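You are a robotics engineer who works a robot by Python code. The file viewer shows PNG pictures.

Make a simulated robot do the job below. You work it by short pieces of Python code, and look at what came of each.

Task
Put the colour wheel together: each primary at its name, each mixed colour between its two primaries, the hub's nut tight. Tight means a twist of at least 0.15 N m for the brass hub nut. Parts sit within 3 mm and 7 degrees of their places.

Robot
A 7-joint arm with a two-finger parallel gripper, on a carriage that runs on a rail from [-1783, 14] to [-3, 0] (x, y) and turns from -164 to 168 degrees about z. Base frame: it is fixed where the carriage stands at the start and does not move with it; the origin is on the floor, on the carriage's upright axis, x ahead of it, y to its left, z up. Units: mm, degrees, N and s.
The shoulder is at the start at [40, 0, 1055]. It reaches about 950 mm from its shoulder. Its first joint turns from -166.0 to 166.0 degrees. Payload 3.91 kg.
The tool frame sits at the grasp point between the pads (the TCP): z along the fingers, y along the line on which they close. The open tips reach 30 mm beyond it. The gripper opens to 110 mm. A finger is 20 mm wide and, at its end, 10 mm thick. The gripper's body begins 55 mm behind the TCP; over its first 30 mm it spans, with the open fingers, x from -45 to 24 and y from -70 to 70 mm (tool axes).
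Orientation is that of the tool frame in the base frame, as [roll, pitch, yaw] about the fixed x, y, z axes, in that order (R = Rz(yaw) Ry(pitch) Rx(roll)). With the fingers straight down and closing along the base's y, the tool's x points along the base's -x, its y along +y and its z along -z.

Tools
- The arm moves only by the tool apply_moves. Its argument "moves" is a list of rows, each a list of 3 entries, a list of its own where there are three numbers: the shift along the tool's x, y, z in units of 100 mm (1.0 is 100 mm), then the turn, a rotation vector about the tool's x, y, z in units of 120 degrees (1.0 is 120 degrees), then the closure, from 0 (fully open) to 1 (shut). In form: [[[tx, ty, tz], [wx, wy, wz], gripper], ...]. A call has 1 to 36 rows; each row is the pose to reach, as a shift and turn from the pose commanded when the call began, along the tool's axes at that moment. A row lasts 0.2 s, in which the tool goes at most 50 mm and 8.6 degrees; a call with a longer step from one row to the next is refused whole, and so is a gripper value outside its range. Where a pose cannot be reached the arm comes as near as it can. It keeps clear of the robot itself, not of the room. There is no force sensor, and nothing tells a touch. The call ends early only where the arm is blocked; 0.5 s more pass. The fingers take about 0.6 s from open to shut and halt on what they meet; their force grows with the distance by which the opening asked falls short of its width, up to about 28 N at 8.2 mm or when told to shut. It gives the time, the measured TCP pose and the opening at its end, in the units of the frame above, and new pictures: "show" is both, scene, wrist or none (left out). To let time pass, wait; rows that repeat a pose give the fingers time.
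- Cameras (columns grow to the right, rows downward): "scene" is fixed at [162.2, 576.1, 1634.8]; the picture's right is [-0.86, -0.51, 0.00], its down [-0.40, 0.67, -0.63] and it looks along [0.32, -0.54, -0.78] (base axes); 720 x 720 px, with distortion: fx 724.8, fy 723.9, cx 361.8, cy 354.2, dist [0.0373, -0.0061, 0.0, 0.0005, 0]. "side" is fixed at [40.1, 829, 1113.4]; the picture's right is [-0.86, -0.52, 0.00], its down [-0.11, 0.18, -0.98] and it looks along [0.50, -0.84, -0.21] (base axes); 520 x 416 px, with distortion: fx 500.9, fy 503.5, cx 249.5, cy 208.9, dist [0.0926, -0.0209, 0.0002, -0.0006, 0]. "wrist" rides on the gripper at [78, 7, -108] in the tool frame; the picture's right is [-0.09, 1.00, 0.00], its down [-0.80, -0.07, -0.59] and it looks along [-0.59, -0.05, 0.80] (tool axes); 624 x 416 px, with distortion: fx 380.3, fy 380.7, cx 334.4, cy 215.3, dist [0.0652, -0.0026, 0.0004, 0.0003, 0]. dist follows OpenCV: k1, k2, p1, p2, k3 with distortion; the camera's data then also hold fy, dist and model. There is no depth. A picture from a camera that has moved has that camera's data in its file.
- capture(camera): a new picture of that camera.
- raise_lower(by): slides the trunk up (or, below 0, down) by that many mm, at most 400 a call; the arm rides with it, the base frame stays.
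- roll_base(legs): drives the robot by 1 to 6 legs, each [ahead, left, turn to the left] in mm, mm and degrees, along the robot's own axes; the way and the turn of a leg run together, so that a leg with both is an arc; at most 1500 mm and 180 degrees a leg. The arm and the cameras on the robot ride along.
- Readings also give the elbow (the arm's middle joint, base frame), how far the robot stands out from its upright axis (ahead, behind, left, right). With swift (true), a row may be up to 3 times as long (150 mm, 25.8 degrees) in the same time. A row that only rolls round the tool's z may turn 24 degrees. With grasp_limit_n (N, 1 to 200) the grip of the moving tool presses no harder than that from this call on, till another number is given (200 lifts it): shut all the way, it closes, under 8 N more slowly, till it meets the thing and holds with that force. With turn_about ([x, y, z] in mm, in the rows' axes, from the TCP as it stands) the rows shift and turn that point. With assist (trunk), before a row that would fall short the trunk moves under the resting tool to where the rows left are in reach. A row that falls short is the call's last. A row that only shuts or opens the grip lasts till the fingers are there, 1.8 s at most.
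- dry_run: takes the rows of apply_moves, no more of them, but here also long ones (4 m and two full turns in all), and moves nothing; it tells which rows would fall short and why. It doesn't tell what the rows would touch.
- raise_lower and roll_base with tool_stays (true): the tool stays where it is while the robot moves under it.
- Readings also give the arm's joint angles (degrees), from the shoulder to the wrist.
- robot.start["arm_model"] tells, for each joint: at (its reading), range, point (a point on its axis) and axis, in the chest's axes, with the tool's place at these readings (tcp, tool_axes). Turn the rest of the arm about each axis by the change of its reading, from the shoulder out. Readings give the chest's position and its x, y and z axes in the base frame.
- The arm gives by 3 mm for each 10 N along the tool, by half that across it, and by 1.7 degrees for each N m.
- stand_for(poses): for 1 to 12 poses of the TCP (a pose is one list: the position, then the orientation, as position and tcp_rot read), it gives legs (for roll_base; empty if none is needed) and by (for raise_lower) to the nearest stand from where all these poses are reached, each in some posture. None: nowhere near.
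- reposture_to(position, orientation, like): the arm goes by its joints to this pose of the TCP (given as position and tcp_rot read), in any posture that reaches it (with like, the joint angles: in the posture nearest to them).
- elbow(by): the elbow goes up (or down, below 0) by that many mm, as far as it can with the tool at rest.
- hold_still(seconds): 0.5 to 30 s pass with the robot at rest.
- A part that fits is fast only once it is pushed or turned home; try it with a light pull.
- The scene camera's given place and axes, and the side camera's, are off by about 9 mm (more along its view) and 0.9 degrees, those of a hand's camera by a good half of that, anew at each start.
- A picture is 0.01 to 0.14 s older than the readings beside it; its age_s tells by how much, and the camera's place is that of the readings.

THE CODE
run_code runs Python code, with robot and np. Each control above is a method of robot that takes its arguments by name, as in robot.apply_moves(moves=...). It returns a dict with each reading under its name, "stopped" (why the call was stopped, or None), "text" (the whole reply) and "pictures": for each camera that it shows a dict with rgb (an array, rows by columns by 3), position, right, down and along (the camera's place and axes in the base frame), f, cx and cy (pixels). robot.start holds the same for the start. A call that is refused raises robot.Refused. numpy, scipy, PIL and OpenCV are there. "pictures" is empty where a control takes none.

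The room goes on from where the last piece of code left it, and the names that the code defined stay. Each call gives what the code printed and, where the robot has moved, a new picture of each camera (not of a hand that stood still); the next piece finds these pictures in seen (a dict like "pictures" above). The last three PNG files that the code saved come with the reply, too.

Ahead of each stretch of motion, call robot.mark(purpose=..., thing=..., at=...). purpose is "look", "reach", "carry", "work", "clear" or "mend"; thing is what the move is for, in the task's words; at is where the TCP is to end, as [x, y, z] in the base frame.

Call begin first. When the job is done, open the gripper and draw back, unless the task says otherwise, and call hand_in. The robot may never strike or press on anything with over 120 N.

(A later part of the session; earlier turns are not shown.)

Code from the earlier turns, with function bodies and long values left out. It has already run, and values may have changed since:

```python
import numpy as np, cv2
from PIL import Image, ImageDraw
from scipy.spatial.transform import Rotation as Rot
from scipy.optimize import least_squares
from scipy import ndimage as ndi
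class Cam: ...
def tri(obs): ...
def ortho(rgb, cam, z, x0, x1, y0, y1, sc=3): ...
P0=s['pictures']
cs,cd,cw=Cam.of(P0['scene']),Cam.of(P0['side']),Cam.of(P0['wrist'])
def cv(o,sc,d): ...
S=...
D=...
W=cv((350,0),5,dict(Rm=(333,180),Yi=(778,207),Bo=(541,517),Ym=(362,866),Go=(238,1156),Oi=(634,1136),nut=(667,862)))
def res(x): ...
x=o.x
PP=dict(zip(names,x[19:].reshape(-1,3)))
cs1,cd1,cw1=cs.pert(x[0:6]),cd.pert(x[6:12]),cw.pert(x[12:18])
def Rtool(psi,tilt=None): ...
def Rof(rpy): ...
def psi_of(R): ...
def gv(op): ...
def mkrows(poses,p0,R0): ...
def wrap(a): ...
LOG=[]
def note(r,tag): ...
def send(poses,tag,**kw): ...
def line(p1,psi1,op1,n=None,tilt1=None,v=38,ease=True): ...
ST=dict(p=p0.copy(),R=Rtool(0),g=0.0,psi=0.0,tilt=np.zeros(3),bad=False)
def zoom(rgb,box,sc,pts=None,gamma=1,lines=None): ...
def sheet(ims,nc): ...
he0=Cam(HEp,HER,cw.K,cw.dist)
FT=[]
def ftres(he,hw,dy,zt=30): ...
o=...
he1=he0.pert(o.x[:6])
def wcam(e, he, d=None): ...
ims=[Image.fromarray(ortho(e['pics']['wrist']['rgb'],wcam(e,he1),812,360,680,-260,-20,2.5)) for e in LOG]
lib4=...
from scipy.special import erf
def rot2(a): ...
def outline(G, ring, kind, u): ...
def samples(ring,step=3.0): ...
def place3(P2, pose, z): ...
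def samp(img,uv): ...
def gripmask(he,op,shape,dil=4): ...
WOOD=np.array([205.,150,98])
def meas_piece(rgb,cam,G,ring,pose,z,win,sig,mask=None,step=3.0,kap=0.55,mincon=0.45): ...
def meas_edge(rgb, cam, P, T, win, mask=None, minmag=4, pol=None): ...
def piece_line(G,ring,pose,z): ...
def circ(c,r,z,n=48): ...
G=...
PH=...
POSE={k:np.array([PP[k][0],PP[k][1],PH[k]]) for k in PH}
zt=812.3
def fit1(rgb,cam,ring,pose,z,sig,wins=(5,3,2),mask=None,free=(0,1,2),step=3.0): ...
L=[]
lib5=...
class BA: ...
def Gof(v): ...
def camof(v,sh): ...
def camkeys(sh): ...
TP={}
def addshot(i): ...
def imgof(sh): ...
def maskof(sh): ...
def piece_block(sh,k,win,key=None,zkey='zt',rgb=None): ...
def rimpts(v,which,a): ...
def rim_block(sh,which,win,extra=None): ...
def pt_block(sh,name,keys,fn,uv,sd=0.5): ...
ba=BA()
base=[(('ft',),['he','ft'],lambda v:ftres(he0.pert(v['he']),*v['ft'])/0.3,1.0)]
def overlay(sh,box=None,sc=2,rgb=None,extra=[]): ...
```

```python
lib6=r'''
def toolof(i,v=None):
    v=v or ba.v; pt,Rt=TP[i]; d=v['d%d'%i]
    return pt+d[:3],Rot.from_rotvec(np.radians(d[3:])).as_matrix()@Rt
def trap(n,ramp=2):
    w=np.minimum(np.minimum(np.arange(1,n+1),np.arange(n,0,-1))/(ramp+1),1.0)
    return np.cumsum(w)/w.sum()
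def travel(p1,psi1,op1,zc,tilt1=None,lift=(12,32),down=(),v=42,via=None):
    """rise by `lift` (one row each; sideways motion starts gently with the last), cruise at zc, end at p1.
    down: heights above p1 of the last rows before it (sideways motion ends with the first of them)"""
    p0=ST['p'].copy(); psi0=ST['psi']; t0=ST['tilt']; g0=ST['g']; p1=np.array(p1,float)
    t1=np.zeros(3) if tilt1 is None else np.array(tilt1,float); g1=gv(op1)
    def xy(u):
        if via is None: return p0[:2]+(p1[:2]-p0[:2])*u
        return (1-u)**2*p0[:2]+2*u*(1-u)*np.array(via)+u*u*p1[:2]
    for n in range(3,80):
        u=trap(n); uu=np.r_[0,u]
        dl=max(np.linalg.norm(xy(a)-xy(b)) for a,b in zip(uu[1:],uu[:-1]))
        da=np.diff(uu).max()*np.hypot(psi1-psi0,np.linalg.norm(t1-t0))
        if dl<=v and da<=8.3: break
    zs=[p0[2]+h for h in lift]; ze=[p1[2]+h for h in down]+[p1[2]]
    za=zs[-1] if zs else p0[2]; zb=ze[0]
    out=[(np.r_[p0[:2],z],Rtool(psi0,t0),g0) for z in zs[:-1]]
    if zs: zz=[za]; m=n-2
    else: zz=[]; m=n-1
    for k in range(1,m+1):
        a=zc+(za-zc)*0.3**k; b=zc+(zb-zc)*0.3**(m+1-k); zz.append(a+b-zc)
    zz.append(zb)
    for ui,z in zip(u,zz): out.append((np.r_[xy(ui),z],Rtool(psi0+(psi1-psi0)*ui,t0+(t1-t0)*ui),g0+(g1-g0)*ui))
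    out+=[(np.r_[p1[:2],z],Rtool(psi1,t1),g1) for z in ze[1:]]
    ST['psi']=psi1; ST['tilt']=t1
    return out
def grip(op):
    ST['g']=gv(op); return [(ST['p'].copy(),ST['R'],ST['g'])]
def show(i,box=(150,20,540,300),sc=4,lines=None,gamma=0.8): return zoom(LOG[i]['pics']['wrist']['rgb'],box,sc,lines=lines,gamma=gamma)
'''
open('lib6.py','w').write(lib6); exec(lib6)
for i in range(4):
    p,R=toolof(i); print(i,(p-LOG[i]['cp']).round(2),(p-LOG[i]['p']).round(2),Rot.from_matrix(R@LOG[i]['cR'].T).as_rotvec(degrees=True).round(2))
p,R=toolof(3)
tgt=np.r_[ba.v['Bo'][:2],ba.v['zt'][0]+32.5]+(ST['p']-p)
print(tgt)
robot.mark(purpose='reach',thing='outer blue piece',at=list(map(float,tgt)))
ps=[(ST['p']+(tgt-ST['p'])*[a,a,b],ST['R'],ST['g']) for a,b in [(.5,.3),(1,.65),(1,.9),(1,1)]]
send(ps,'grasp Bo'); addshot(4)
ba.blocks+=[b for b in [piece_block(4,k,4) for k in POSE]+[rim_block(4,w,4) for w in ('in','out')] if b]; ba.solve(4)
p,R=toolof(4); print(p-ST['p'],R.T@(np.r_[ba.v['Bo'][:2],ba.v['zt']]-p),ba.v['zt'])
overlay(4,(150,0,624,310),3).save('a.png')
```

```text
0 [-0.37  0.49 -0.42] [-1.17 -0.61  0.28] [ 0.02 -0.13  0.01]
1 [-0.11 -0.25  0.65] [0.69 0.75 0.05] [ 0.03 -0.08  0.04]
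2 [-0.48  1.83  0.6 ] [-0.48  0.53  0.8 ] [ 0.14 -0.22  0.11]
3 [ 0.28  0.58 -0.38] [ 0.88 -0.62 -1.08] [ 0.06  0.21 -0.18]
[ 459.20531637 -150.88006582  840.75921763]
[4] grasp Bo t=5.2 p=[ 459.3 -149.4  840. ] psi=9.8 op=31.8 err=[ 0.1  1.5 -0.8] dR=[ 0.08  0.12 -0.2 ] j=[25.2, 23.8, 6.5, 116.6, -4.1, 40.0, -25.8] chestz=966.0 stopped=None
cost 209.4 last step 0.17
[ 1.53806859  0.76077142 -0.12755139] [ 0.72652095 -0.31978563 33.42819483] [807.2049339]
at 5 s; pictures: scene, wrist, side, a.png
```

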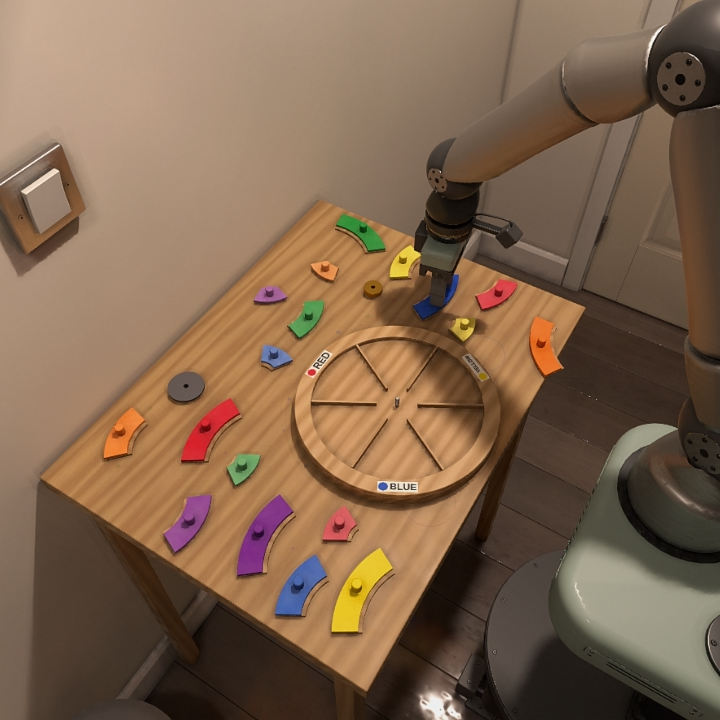

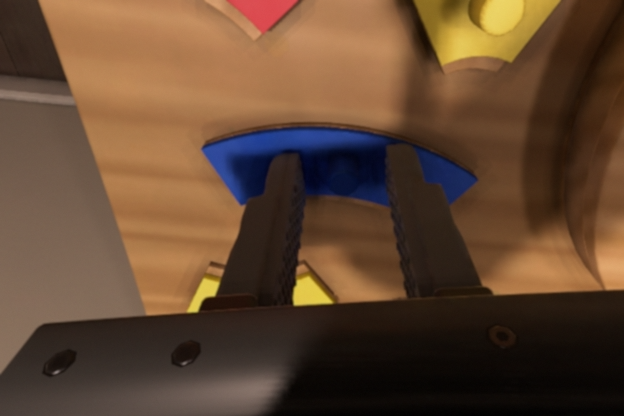

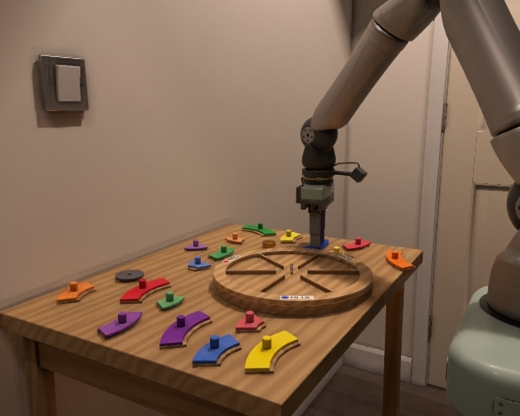

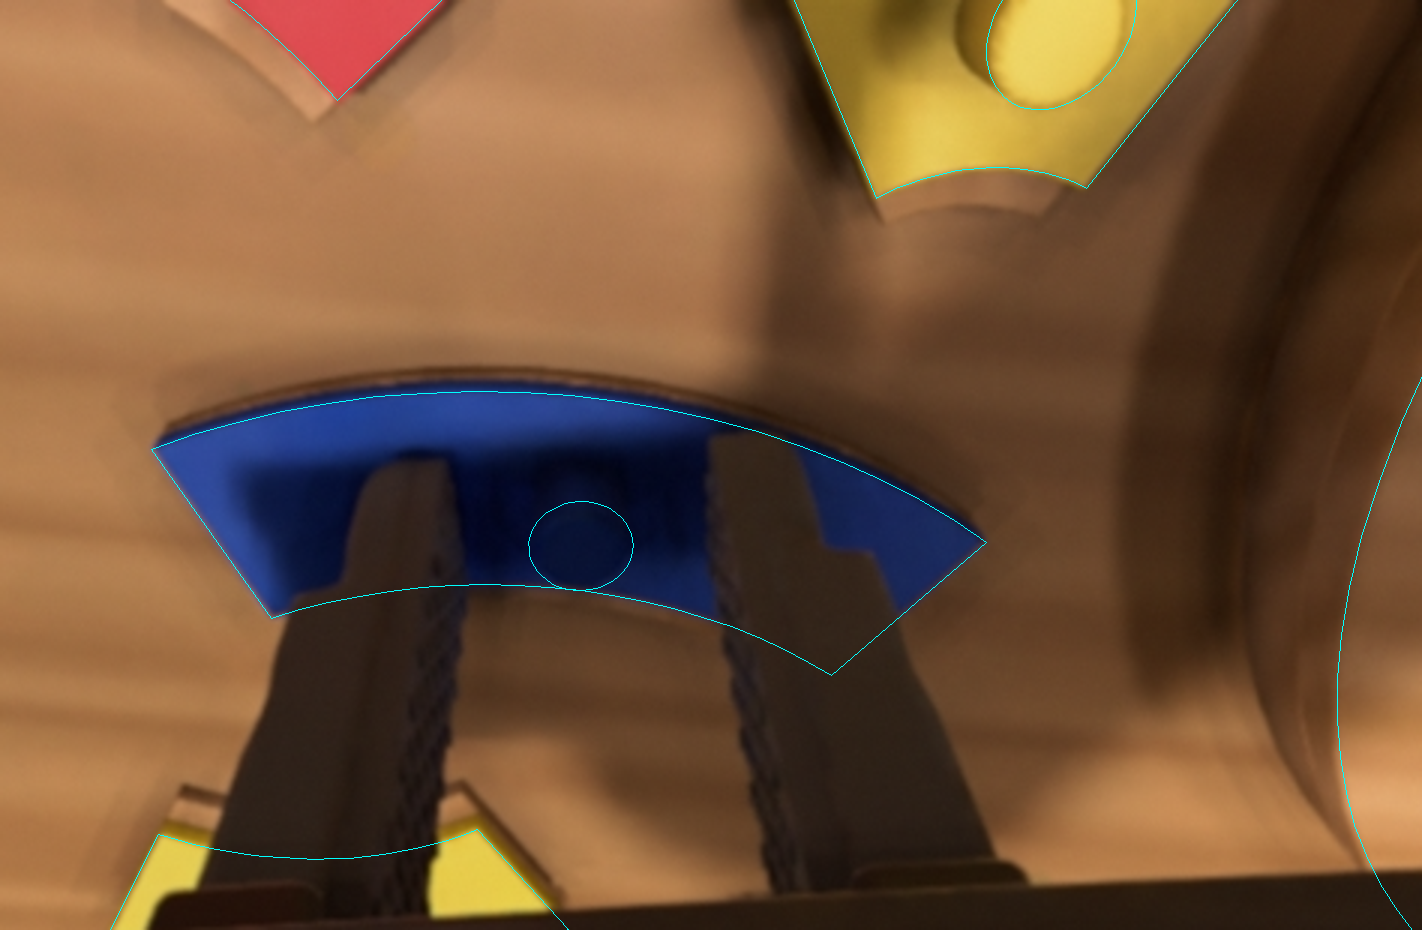

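```python
robot.mark(purpose='carry',thing='outer blue piece',at=[362.,160.,858.])
ps=grip(0)+travel([362.3,159.3,882],-47.3,0,900)
for p,R,g in ps: print(p.round(1),round(psi_of(R),1),g)
send(ps,'hover place Bo'); addshot(5)
overlay(5,None,2).save('a.png'); show(5).save('b.png')
```

```text
[ 459.2 -150.9  840.8] 10.0 1.0
[ 459.2 -150.9  852.8] 10.0 1.0
[ 455.2 -138.   872.8] 7.6 1.0
[ 447.1 -112.1  891.8] 2.8 1.0
[435.  -73.3 897.5] -4.3 1.0
[422.9 -34.6 899.3] -11.5 1.0
[410.8   4.2 899.7] -18.6 1.0
[398.6  43.  899.8] -25.8 1.0
[386.5  81.8 899.5] -33.0 1.0
[374.4 120.5 898.4] -40.1 1.0
[366.3 146.4 894.6] -44.9 1.0
[362.3 159.3 882. ] -47.3 1.0
[5] hover place Bo t=8.3 p=[361.4 158.8 882.4] psi=-47.3 op=10.6 err=[-0.9 -0.5  0.4] dR=[ 0.29  0.13 -0.  ] j=[-12.0, 9.1, 15.1, 130.5, -3.2, 40.9, 76.8] chestz=966.0 stopped=None
at 8 s; pictures: scene, wrist, side, a.png, b.png
```

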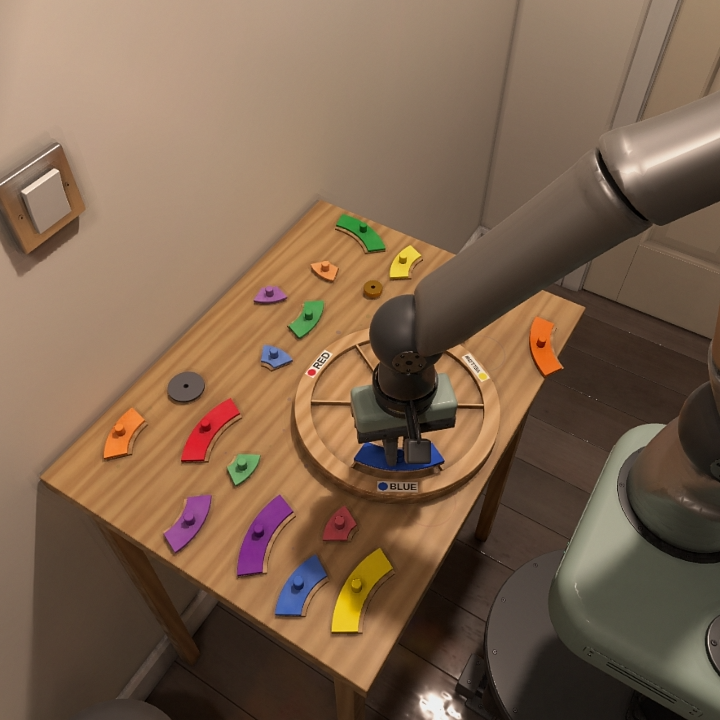

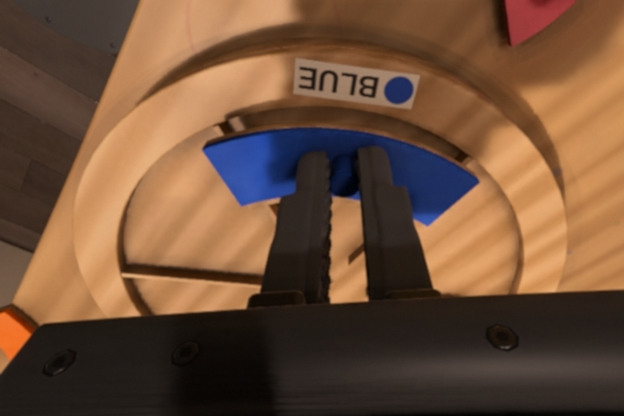

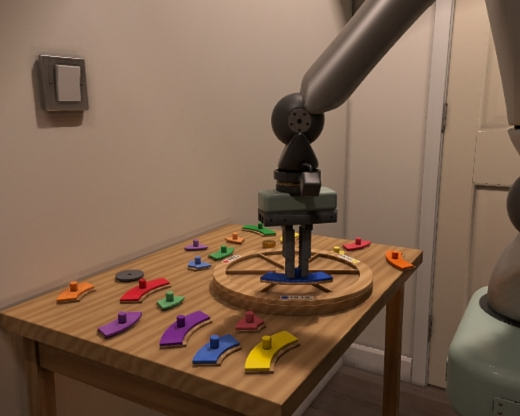

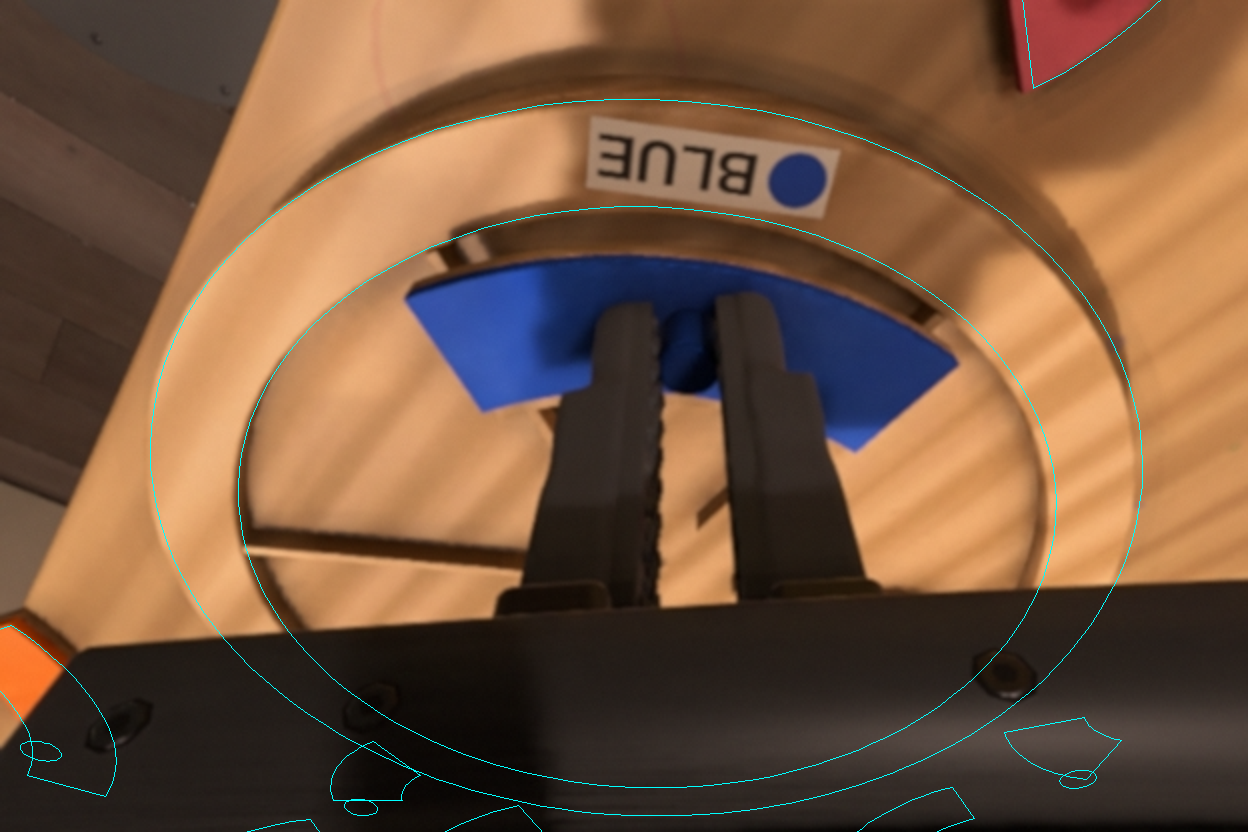

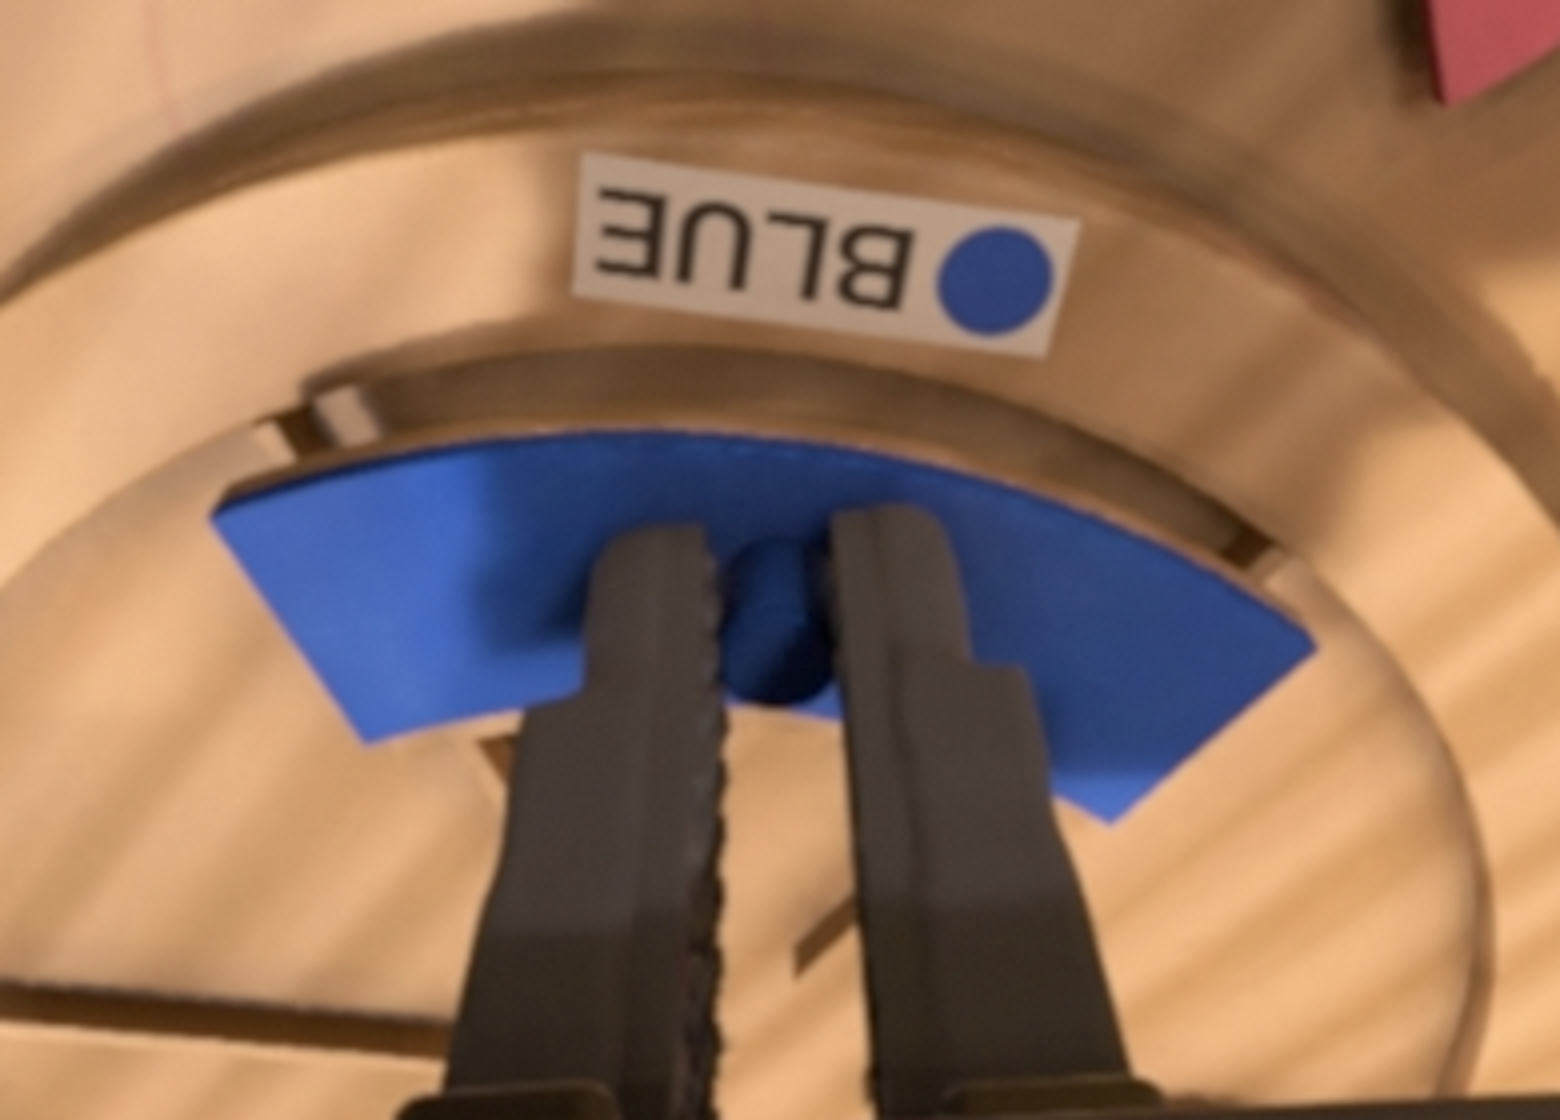

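```python
lib7=r'''
HELD={}   # shot -> list of 3D point sets that hide things
def maskof(sh,own=False):
    if isinstance(sh,str): return None
    m=gripmask(he0.pert(ba.v['he']),LOG[sh]['op'],(416,624)).astype(np.uint8)
    if not own:
        cam=camof(ba.v,sh); m2=np.zeros_like(m)
        for P in HELD.get(sh,[]):
            for dz in (0,-4,-8): cv2.fillPoly(m2,[np.round(cam.proj(P+[0,0,dz])).astype(np.int32)],1)
        m|=cv2.dilate(m2,np.ones((13,13),np.uint8))
    return m>0
def wpts(v,ang,l,t,z):
    a=np.radians(v['wheel'][2]+ang); c,s_=np.cos(a),np.sin(a)
    return np.stack([v['wheel'][0]+l*c-t*s_,v['wheel'][1]+l*s_+t*c,z+0*l],-1)
def divpts(v,ang,l,sg,low):
    hw,dz=v['div']; return wpts(v,ang,l,sg*hw,np.where(low,v['rim'][3],v['rim'][2]+dz))
def div_block(sh,win,angs=range(30,360,60),kinds=(0,1,2)):
    v=ba.v; cam=camof(v,sh); A=[];Lr=[];SG=[];LOW=[];POL=[]
    for ang in angs:
        l=np.arange(32,113.,2.5); a=np.radians(v['wheel'][2]+ang); tn=np.array([-np.sin(a),np.cos(a),0])
        sg=np.sign((cam.pos-wpts(v,ang,70.,0,0))@tn)
        for kd in kinds:
            s2,low,pol=[(sg,False,-1),(sg,True,1),(-sg,False,-1)][kd]
            P=divpts(v,ang,l,s2,low); uv=cam.proj(P); t=cam.proj(divpts(v,ang,l+.1,s2,low))-uv; n=np.c_[t[:,1],-t[:,0]]; n/=np.linalg.norm(n,axis=1,keepdims=True)
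            o=np.sign(np.sum(n*(cam.proj(P+.1*s2*tn)-uv),1))
            wside=np.abs(np.sum(n*(cam.proj(divpts(v,ang,l,sg,True))-cam.proj(divpts(v,ang,l,sg,False))),1))
            k=wside>(2.5 if kd<2 else -1)
            if kd==2 and isinstance(sh,str): continue
            A+=[ang]*k.sum(); Lr+=list(l[k]); SG+=[s2]*k.sum(); LOW+=[low]*k.sum(); POL+=list(o[k]*pol)
    if not A: return None
    A,Lr,SG,LOW,POL=map(np.array,(A,Lr,SG,LOW,POL))
    P=divpts(v,A,Lr,SG,LOW); T=(divpts(v,A,Lr+1,SG,LOW)-P)
    m=meas_edge(imgof(sh),cam,P,T,win,maskof(sh),pol=POL,minmag=6)
    if len(m)<4: return None
    i=m[:,0].astype(int)
    def f(v): return np.sum((camof(v,sh).proj(divpts(v,A[i],Lr[i],SG[i],LOW[i]))-m[:,1:3])*m[:,3:5],1)/np.where(LOW[i],0.8,0.4)
    return (('div',sh),camkeys(sh)+['wheel','rim','div'],f,0.25)
def labpts(v,A,a,b):
    r,hw,hl=v['lab']; return wpts(v,A,r+a*hw,b*hl,v['rim'][2]+0.2)
def lab_block(sh,win):
    v=ba.v; cam=camof(v,sh); R=[]
    for ang in (0,120,240):
        for sg in (-1,1):
            R+=[(ang,sg,b,sg,0) for b in np.linspace(-.9,.9,14)]+[(ang,a,sg,0,sg) for a in np.linspace(-.7,.7,7)]
    A,a,b,na,nb=np.array(R).T
    P=labpts(v,A,a,b); Nn=labpts(v,A,a+.01*na,b+.01*nb)-P; Nn/=np.linalg.norm(Nn,axis=1,keepdims=True); T=np.cross([0,0,1.],Nn)
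    uv=cam.proj(P); t=cam.proj(P+.1*T)-uv; n=np.c_[t[:,1],-t[:,0]]
    pol=-np.sign(np.sum(n*(cam.proj(P+.1*Nn)-uv),1))
    im=imgof(sh).astype(np.float32); ch=np.clip(im[...,2]-0.42*im[...,0],0,255)
    m=meas_edge(np.repeat(ch[...,None],3,2),cam,P,T,win,maskof(sh),pol=pol,minmag=5)
    if len(m)<6: return None
    i=m[:,0].astype(int)
    def f(v): return np.sum((camof(v,sh).proj(labpts(v,A[i],a[i],b[i]))-m[:,1:3])*m[:,3:5],1)/0.4
    return (('lab',sh),camkeys(sh)+['wheel','rim','lab'],f,0.3)
def wheel_lines(v):
    L=[]
    for ang in range(30,360,60):
        for sg in(-1,1): L.append(divpts(v,ang,np.linspace(28,116,8),sg,False))
    for ang in (0,120,240): L.append(labpts(v,ang,np.array([-1,1,1,-1,-1.]),np.array([-1,-1,1,1,-1.])))
    return L
def setblocks(new):
    new=[b for b in new if b]; nm={b[0] for b in new}
    ba.blocks=[b for b in ba.blocks if b[0] not in nm]+new
def rms(sh): print([(b[0][0][0]+str(b[0][2:]),len(b[2](ba.v)),round(float(np.sqrt(np.mean(b[2](ba.v)**2))),1)) for b in ba.blocks if len(b[0])>1 and b[0][1]==sh and b[0][0]!='pt'])
'''
open('lib7.py','w').write(lib7); exec(lib7)
p,R=toolof(5); G=Gof(ba.v)
held=np.r_[(p+R@[0.7,0,33.4])[:2],120.]; zh=(p+R@[0.7,0,33.4])[2]
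held,sd,n=fit1(imgof(5),camof(ba.v,5),'o',held,zh,1.1,(4,2),maskof(5,True)); print(held,sd,n,R.T@(np.r_[held[:2],zh]-p))
HELD[5]=[piece_line(G,'o',held,zh)]
cam=camof(ba.v,5)
for q in [(591,117),(839,150),(823,218),(587,187)]:
    w=cam.onz(np.array(q)/2-.5,ba.v['rim'][2]); print(rot2(-120)@(w[:2]-ba.v['wheel'][:2]))
ba.add('div',[1.5,0],[1,1]); ba.add('lab',[127,7.5,25],[3,3,3]); ba.v['rim'][3]=817; ba.pri['rim'][0][3]=817
for win in (4,3,2):
    setblocks([piece_block(5,k,win) for k in ('Ri',)]+[rim_block(5,w,win) for w in('in','out','floor')]+[div_block(sh,win if sh!='scene' else 1.5) for sh in('scene',0,2,3,5)]+[div_block('side',1.5),lab_block(5,win),lab_block('scene',1.5)]+[rim_block(sh,'floor',1.5) for sh in ('scene','side')])
    ba.solve(3)
for k in ['he','zt','geoo','geom','geoi','wheel','rim','div','lab','zstud','d4','d5']: print(k,ba.v[k].round(2),ba.sd[k].round(2))
rms(5); rms('scene'); rms('side')
overlay(5,(40,0,624,320),3,extra=wheel_lines(ba.v)+HELD[5]).save('a.png')
overlay('scene',(280,310,520,510),6,extra=wheel_lines(ba.v)).save('b.png')
```

```text
[361.30891923 158.01168474 119.8236976 ] 0.44422529037240094 52 [ 0.26949418  0.05584907 33.39901895]
[132.39128094  25.69553291]
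[132.2315739  -24.26588704]
[118.20341912 -24.57209975]
[118.59178814  25.74033608]
cost 292.9 last step 0.382
cost 292.1 last step 0.152
cost 290.5 last step 0.097
he [-2.13 -3.25  6.83 -0.45 -0.61  0.11] [0.19 0.22 0.39 0.08 0.07 0.04]
zt [807.62] [0.49]
geoo [ 86.53 115.47   2.3   29.99 101.26] [0.66 0.66 0.49 0.23 0.7 ]
geom [56.25 85.69  1.99 30.06 70.99] [0.88 0.88 0.51 0.23 0.93]
geoi [25.69 55.17  1.71 29.98 40.52] [1.05 1.04 0.55 0.24 1.09]
wheel [ 4.128e+02  7.134e+01 -3.300e-01] [0.34 0.32 0.07]
rim [116.31 137.49 824.9  817.18] [0.15 0.17 0.46 0.48]
div [1.5  0.13] [0.06 0.1 ]
lab [126.21   7.1   25.16] [0.17 0.05 0.08]
zstud [835.45] [0.85]
d4 [-0.91  0.07  0.42 -0.02  0.07 -0.03] [0.28 0.26 0.28 0.09 0.09 0.06]
d5 [0.44 0.38 0.21 0.02 0.01 0.08] [0.36 0.44 0.3  0.08 0.08 0.06]
[("p('Ri',)", 11, 0.3), ("r('in',)", 46, 1.0), ("r('out',)", 62, 1.1), ("r('floor',)", 24, 2.1), ('d()', 85, 0.7), ('l()', 42, 0.3)]
[("p('Om',)", 47, 0.9), ("p('Ro',)", 69, 0.4), ("p('Gi',)", 30, 0.6), ("p('Pm',)", 51, 0.7), ("p('Po',)", 72, 0.4), ("p('Bm',)", 54, 0.9), ("p('Ri',)", 34, 0.2), ("p('Yo',)", 74, 0.6), ("p('Pi',)", 28, 0.5), ("p('Oi',)", 7, 3.9), ("p('Go',)", 66, 0.6), ("p('Bi',)", 29, 0.6), ("p('Gm',)", 50, 0.7), ("p('Ym',)", 48, 1.0), ("p('Bo',)", 71, 0.5), ("p('Yi',)", 23, 2.2), ("p('Rm',)", 49, 0.5), ("p('Oo',)", 74, 0.7), ("r('in',)", 94, 0.4), ("r('out',)", 118, 0.3), ('d()', 132, 0.3), ('l()', 124, 0.8), ("r('floor',)", 71, 0.5)]
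[("r('in',)", 93, 0.8), ("r('out',)", 124, 0.8), ('d()', 388, 0.5), ("r('floor',)", 68, 0.6)]
at 8 s; pictures: a.png, b.png
```

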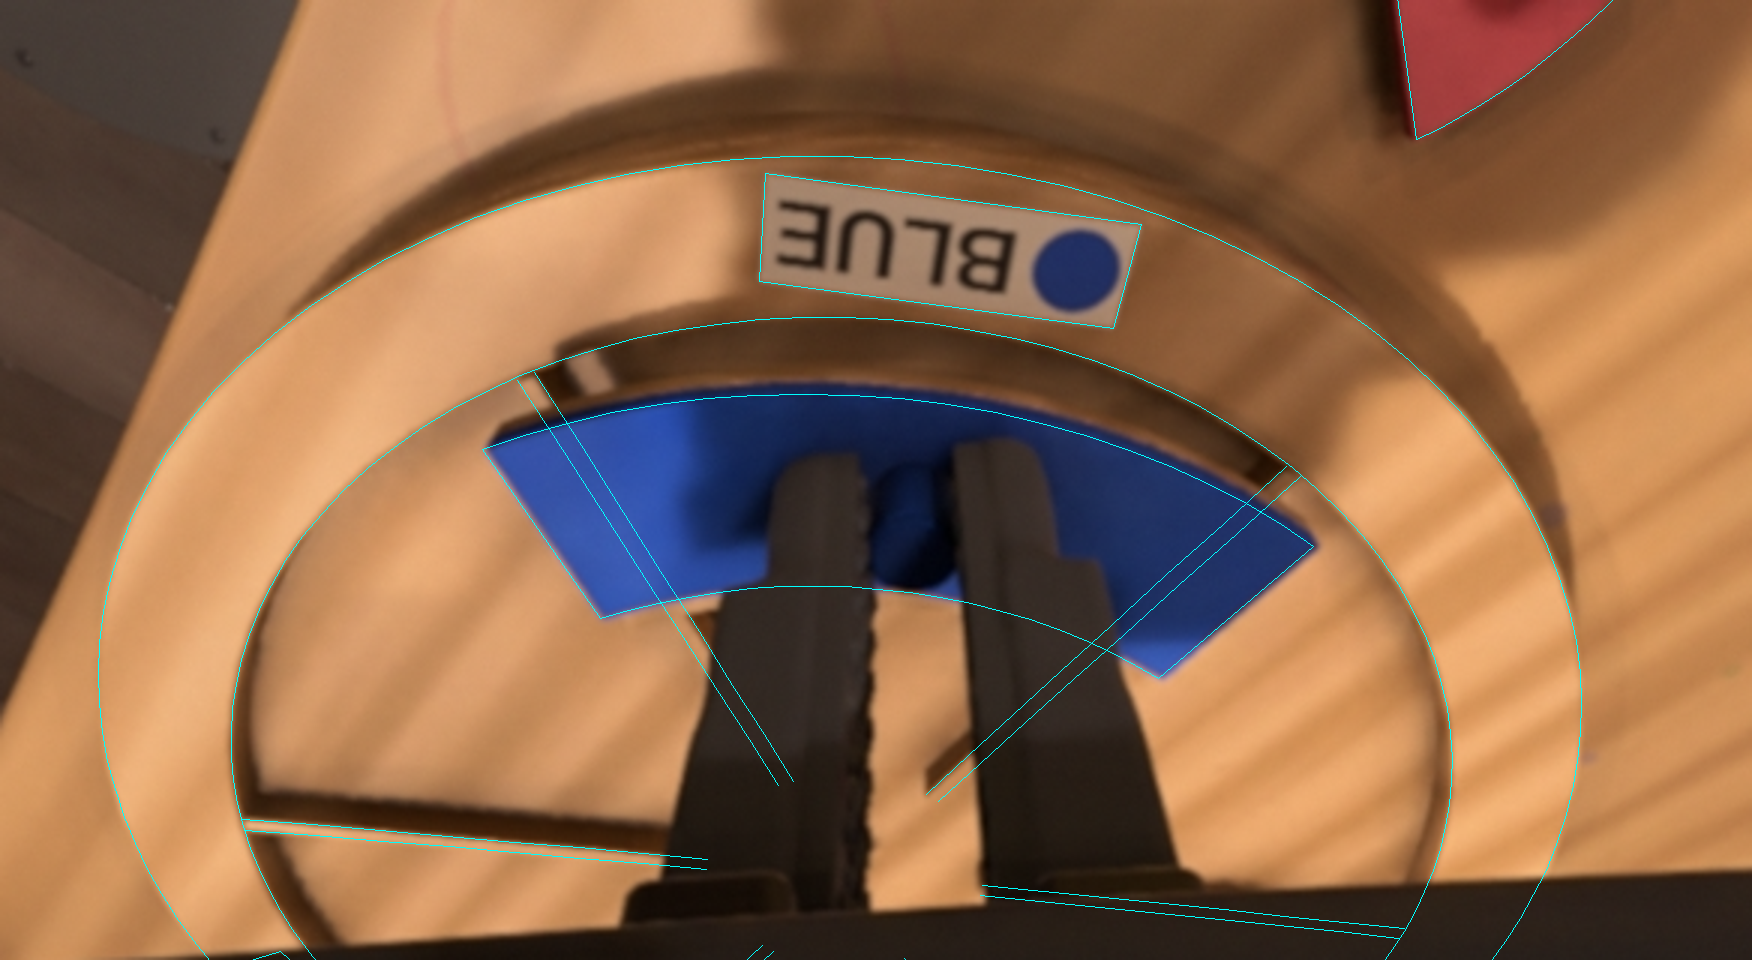

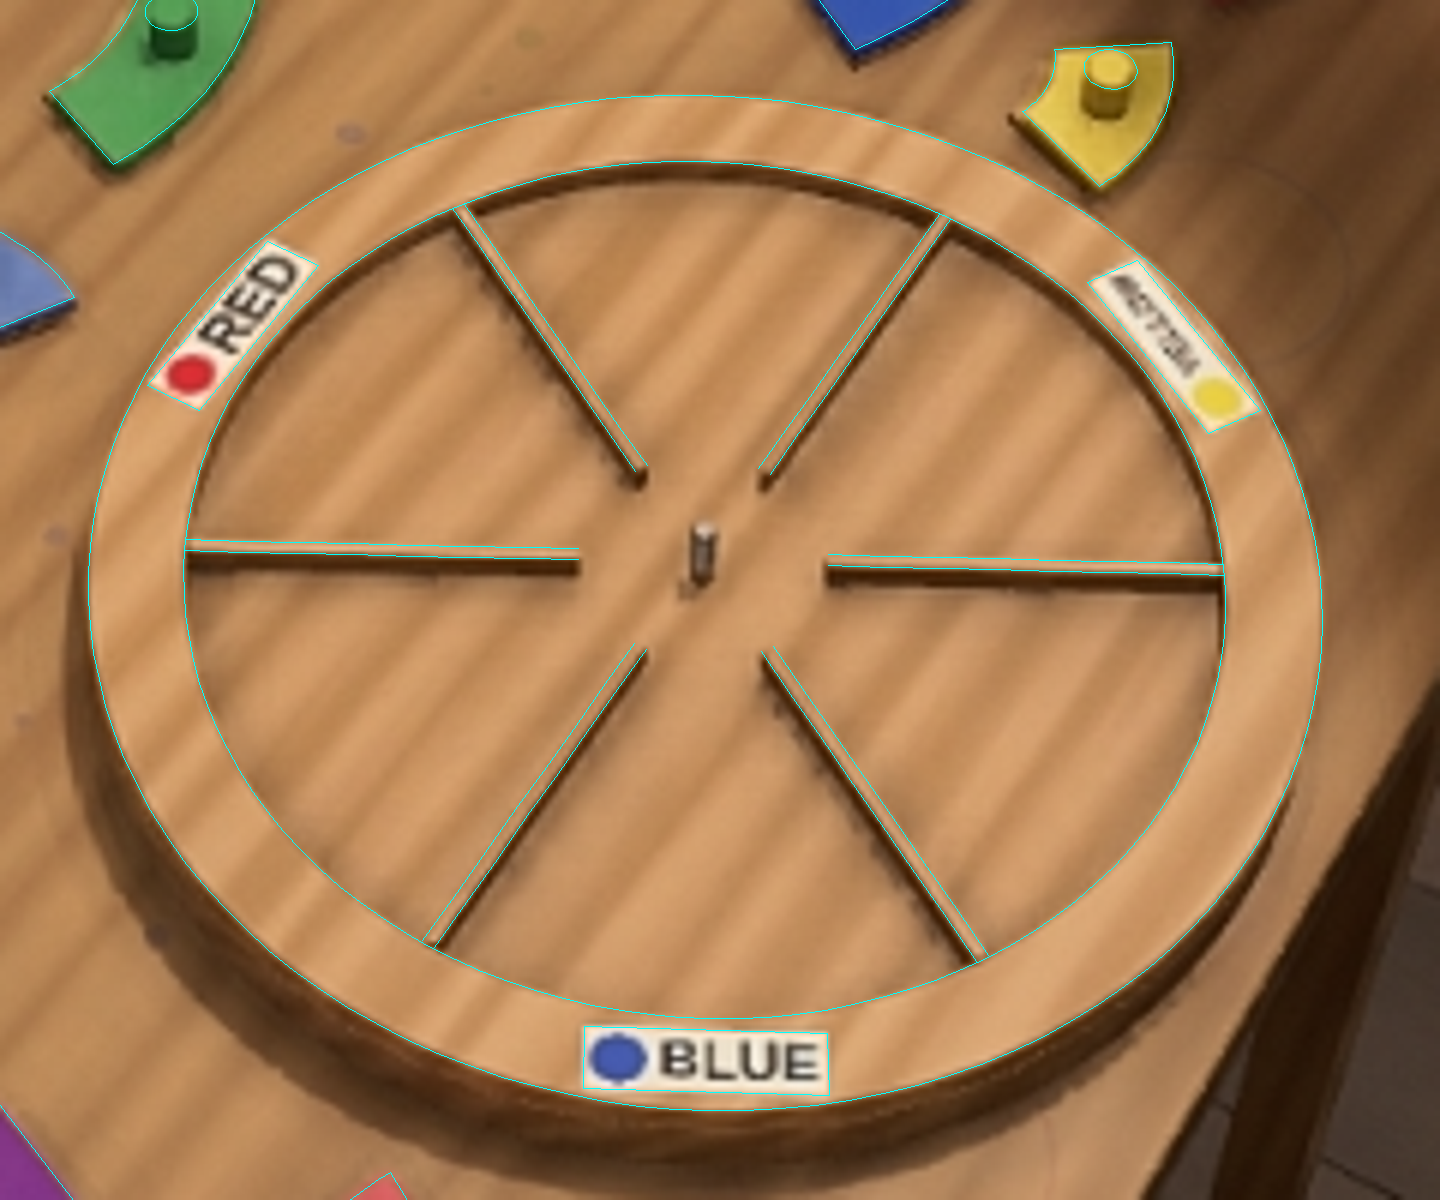

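```python
lib8=r'''
SECT=dict(R=0,P=60,B=120,G=180,Y=-120,O=-60)
def fit6(i,ring,pose,z,sdz=0.6,sdt=0.8,wins=(4,2),rgb=None,mask=None,cam=None):
    cam=cam or camof(ba.v,i); G=Gof(ba.v); x0=np.r_[pose[:3],0,0,z]; x=x0.copy(); mask=maskof(i,True) if mask is None else mask
    for w in wins:
        m=meas_piece(imgof(i) if rgb is None else rgb,cam,G,ring,x[:5],x[5],w,1.1,mask,step=2.0,mincon=0.3)
        if m is None: return None,None,0
        P2=outline(G,ring,m[:,0],m[:,1])[0]
        f=lambda x:np.r_[0.45*np.sum((cam.proj(place3(P2,x[:5],x[5]))-m[:,2:4])*m[:,4:6],1)/0.35,x[3:5]/sdt,(x[5]-z)/sdz]
        o=least_squares(f,x,loss='soft_l1',f_scale=0.7); x=o.x
    return x,float(np.std(o.fun[:-3])*0.35/0.45),[int((m[:,0]==k).sum()) for k in range(4)]
def slot(k,dr=0):
    v=ba.v; a=v['wheel'][2]+SECT[k[0]]; r=v['geo'+k[1]][4]+dr
    return np.r_[v['wheel'][:2]+r*np.array([np.cos(np.radians(a)),np.sin(np.radians(a))]),a]
def inhand(i,k,loc,dphi,**kw):
    p,R=toolof(i); q=p+R@loc; x,sd,n=fit6(i,k[1],np.r_[q[:2],psi_of(R)+dphi],q[2],**kw)
    HELD[i]=[piece_line(Gof(ba.v),k[1],x[:5],x[5])]
    return x,sd,n
def sloterr(k,x):
    s_=slot(k); d=rot2(-s_[2])@(x[:2]-s_[:2]); return np.r_[d,wrap(x[2]-s_[2]),x[5]-ba.v['rim'][2]]
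'''
open('lib8.py','w').write(lib8); exec(lib8)
for sdz,sdt in ((.01,.01),(.6,.8),(5,5)):
    x,sd,n=inhand(5,'Bo',np.array([0.3,0,33.4]),167.2,sdz=sdz,sdt=sdt); p,R=toolof(5)
    print(x.round(2),sd,n,(R.T@(x[[0,1,5]]-p)).round(2),sloterr('Bo',x).round(2))
```

```text
[361.67 158.44 119.97  -0.     0.   848.52] 0.39064892977122934 [48, 6, 12, 12] [3.40e-01 3.00e-02 3.34e+01] [-0.27  1.31  0.3  23.62]
[ 3.6133e+02  1.5837e+02  1.2044e+02 -7.5000e-01  1.9000e-01  8.4876e+02] 0.43647432682820375 [49, 6, 12, 12] [ 0.52 -0.27 33.16] [-0.16  1.65  0.77 23.86]
[ 3.6106e+02  1.5811e+02  1.2091e+02 -1.5600e+00  4.9000e-01  8.4859e+02] 0.3822437992417565 [47, 6, 12, 12] [ 0.52 -0.65 33.33] [-0.25  2.01  1.24 23.69]
at 8 s; pictures: none, as the robot has not moved
```

```python
x,sd,n=inhand(5,'Bo',np.array([0.3,0,33.4]),167.2,sdz=.01,sdt=.01)
cam=camof(ba.v,5); G=Gof(ba.v)
m=meas_piece(imgof(5),cam,G,'o',x[:5],x[5],3,1.1,maskof(5,True),step=2.0,mincon=0.3)
r=np.sum((cam.proj(place3(outline(G,'o',m[:,0],m[:,1])[0],x[:5],x[5]))-m[:,2:4])*m[:,4:6],1)
for k in range(4): print(k,r[m[:,0]==k].round(1))
A=zoom(imgof(5),(190,110,490,240),6,pts=m[:,2:4],gamma=0.55); B=zoom(imgof(4),(190,110,490,240),6,gamma=0.55)
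sheet([A,B],1).save('a.png')
zoom(LOG[5]['pics']['side']['rgb'],(250,255,345,305),16,gamma=.7).save('b.png')
```

```text
0 [-0.3 -0.3 -0.2 -0.4 -0.8 -1.3 -0.1 -0.2 -0.1 -0.4  0.  -0.1 -0.1  0.2
  0.   0.3  0.2  0.3  0.2  0.3  0.3  0.3  0.2  0.3  0.3  0.5 -0.2 -0.1
 -0.2 -0.1 -0.3 -2.1 -0.1 -0.6 -0.7 -0.6 -0.5 -0.6 -0.4 -0.3 -0.5 -0.6
 -0.3  1.6  1.5  1.3]
1 [-0.1 -0.2 -0.1  0.  -0.1 -0.1]
2 [-0.4 -0.3 -0.2 -0.3 -0.3 -0.3 -0.4 -0.3 -0.3 -0.3 -0.2 -0.2]
3 [-0.7 -0.7 -0.9 -0.6 -0.3 -0.2 -0.2 -0.2 -0.3 -0.3 -0.3 -0.3]
at 8 s; pictures: a.png, b.png
```

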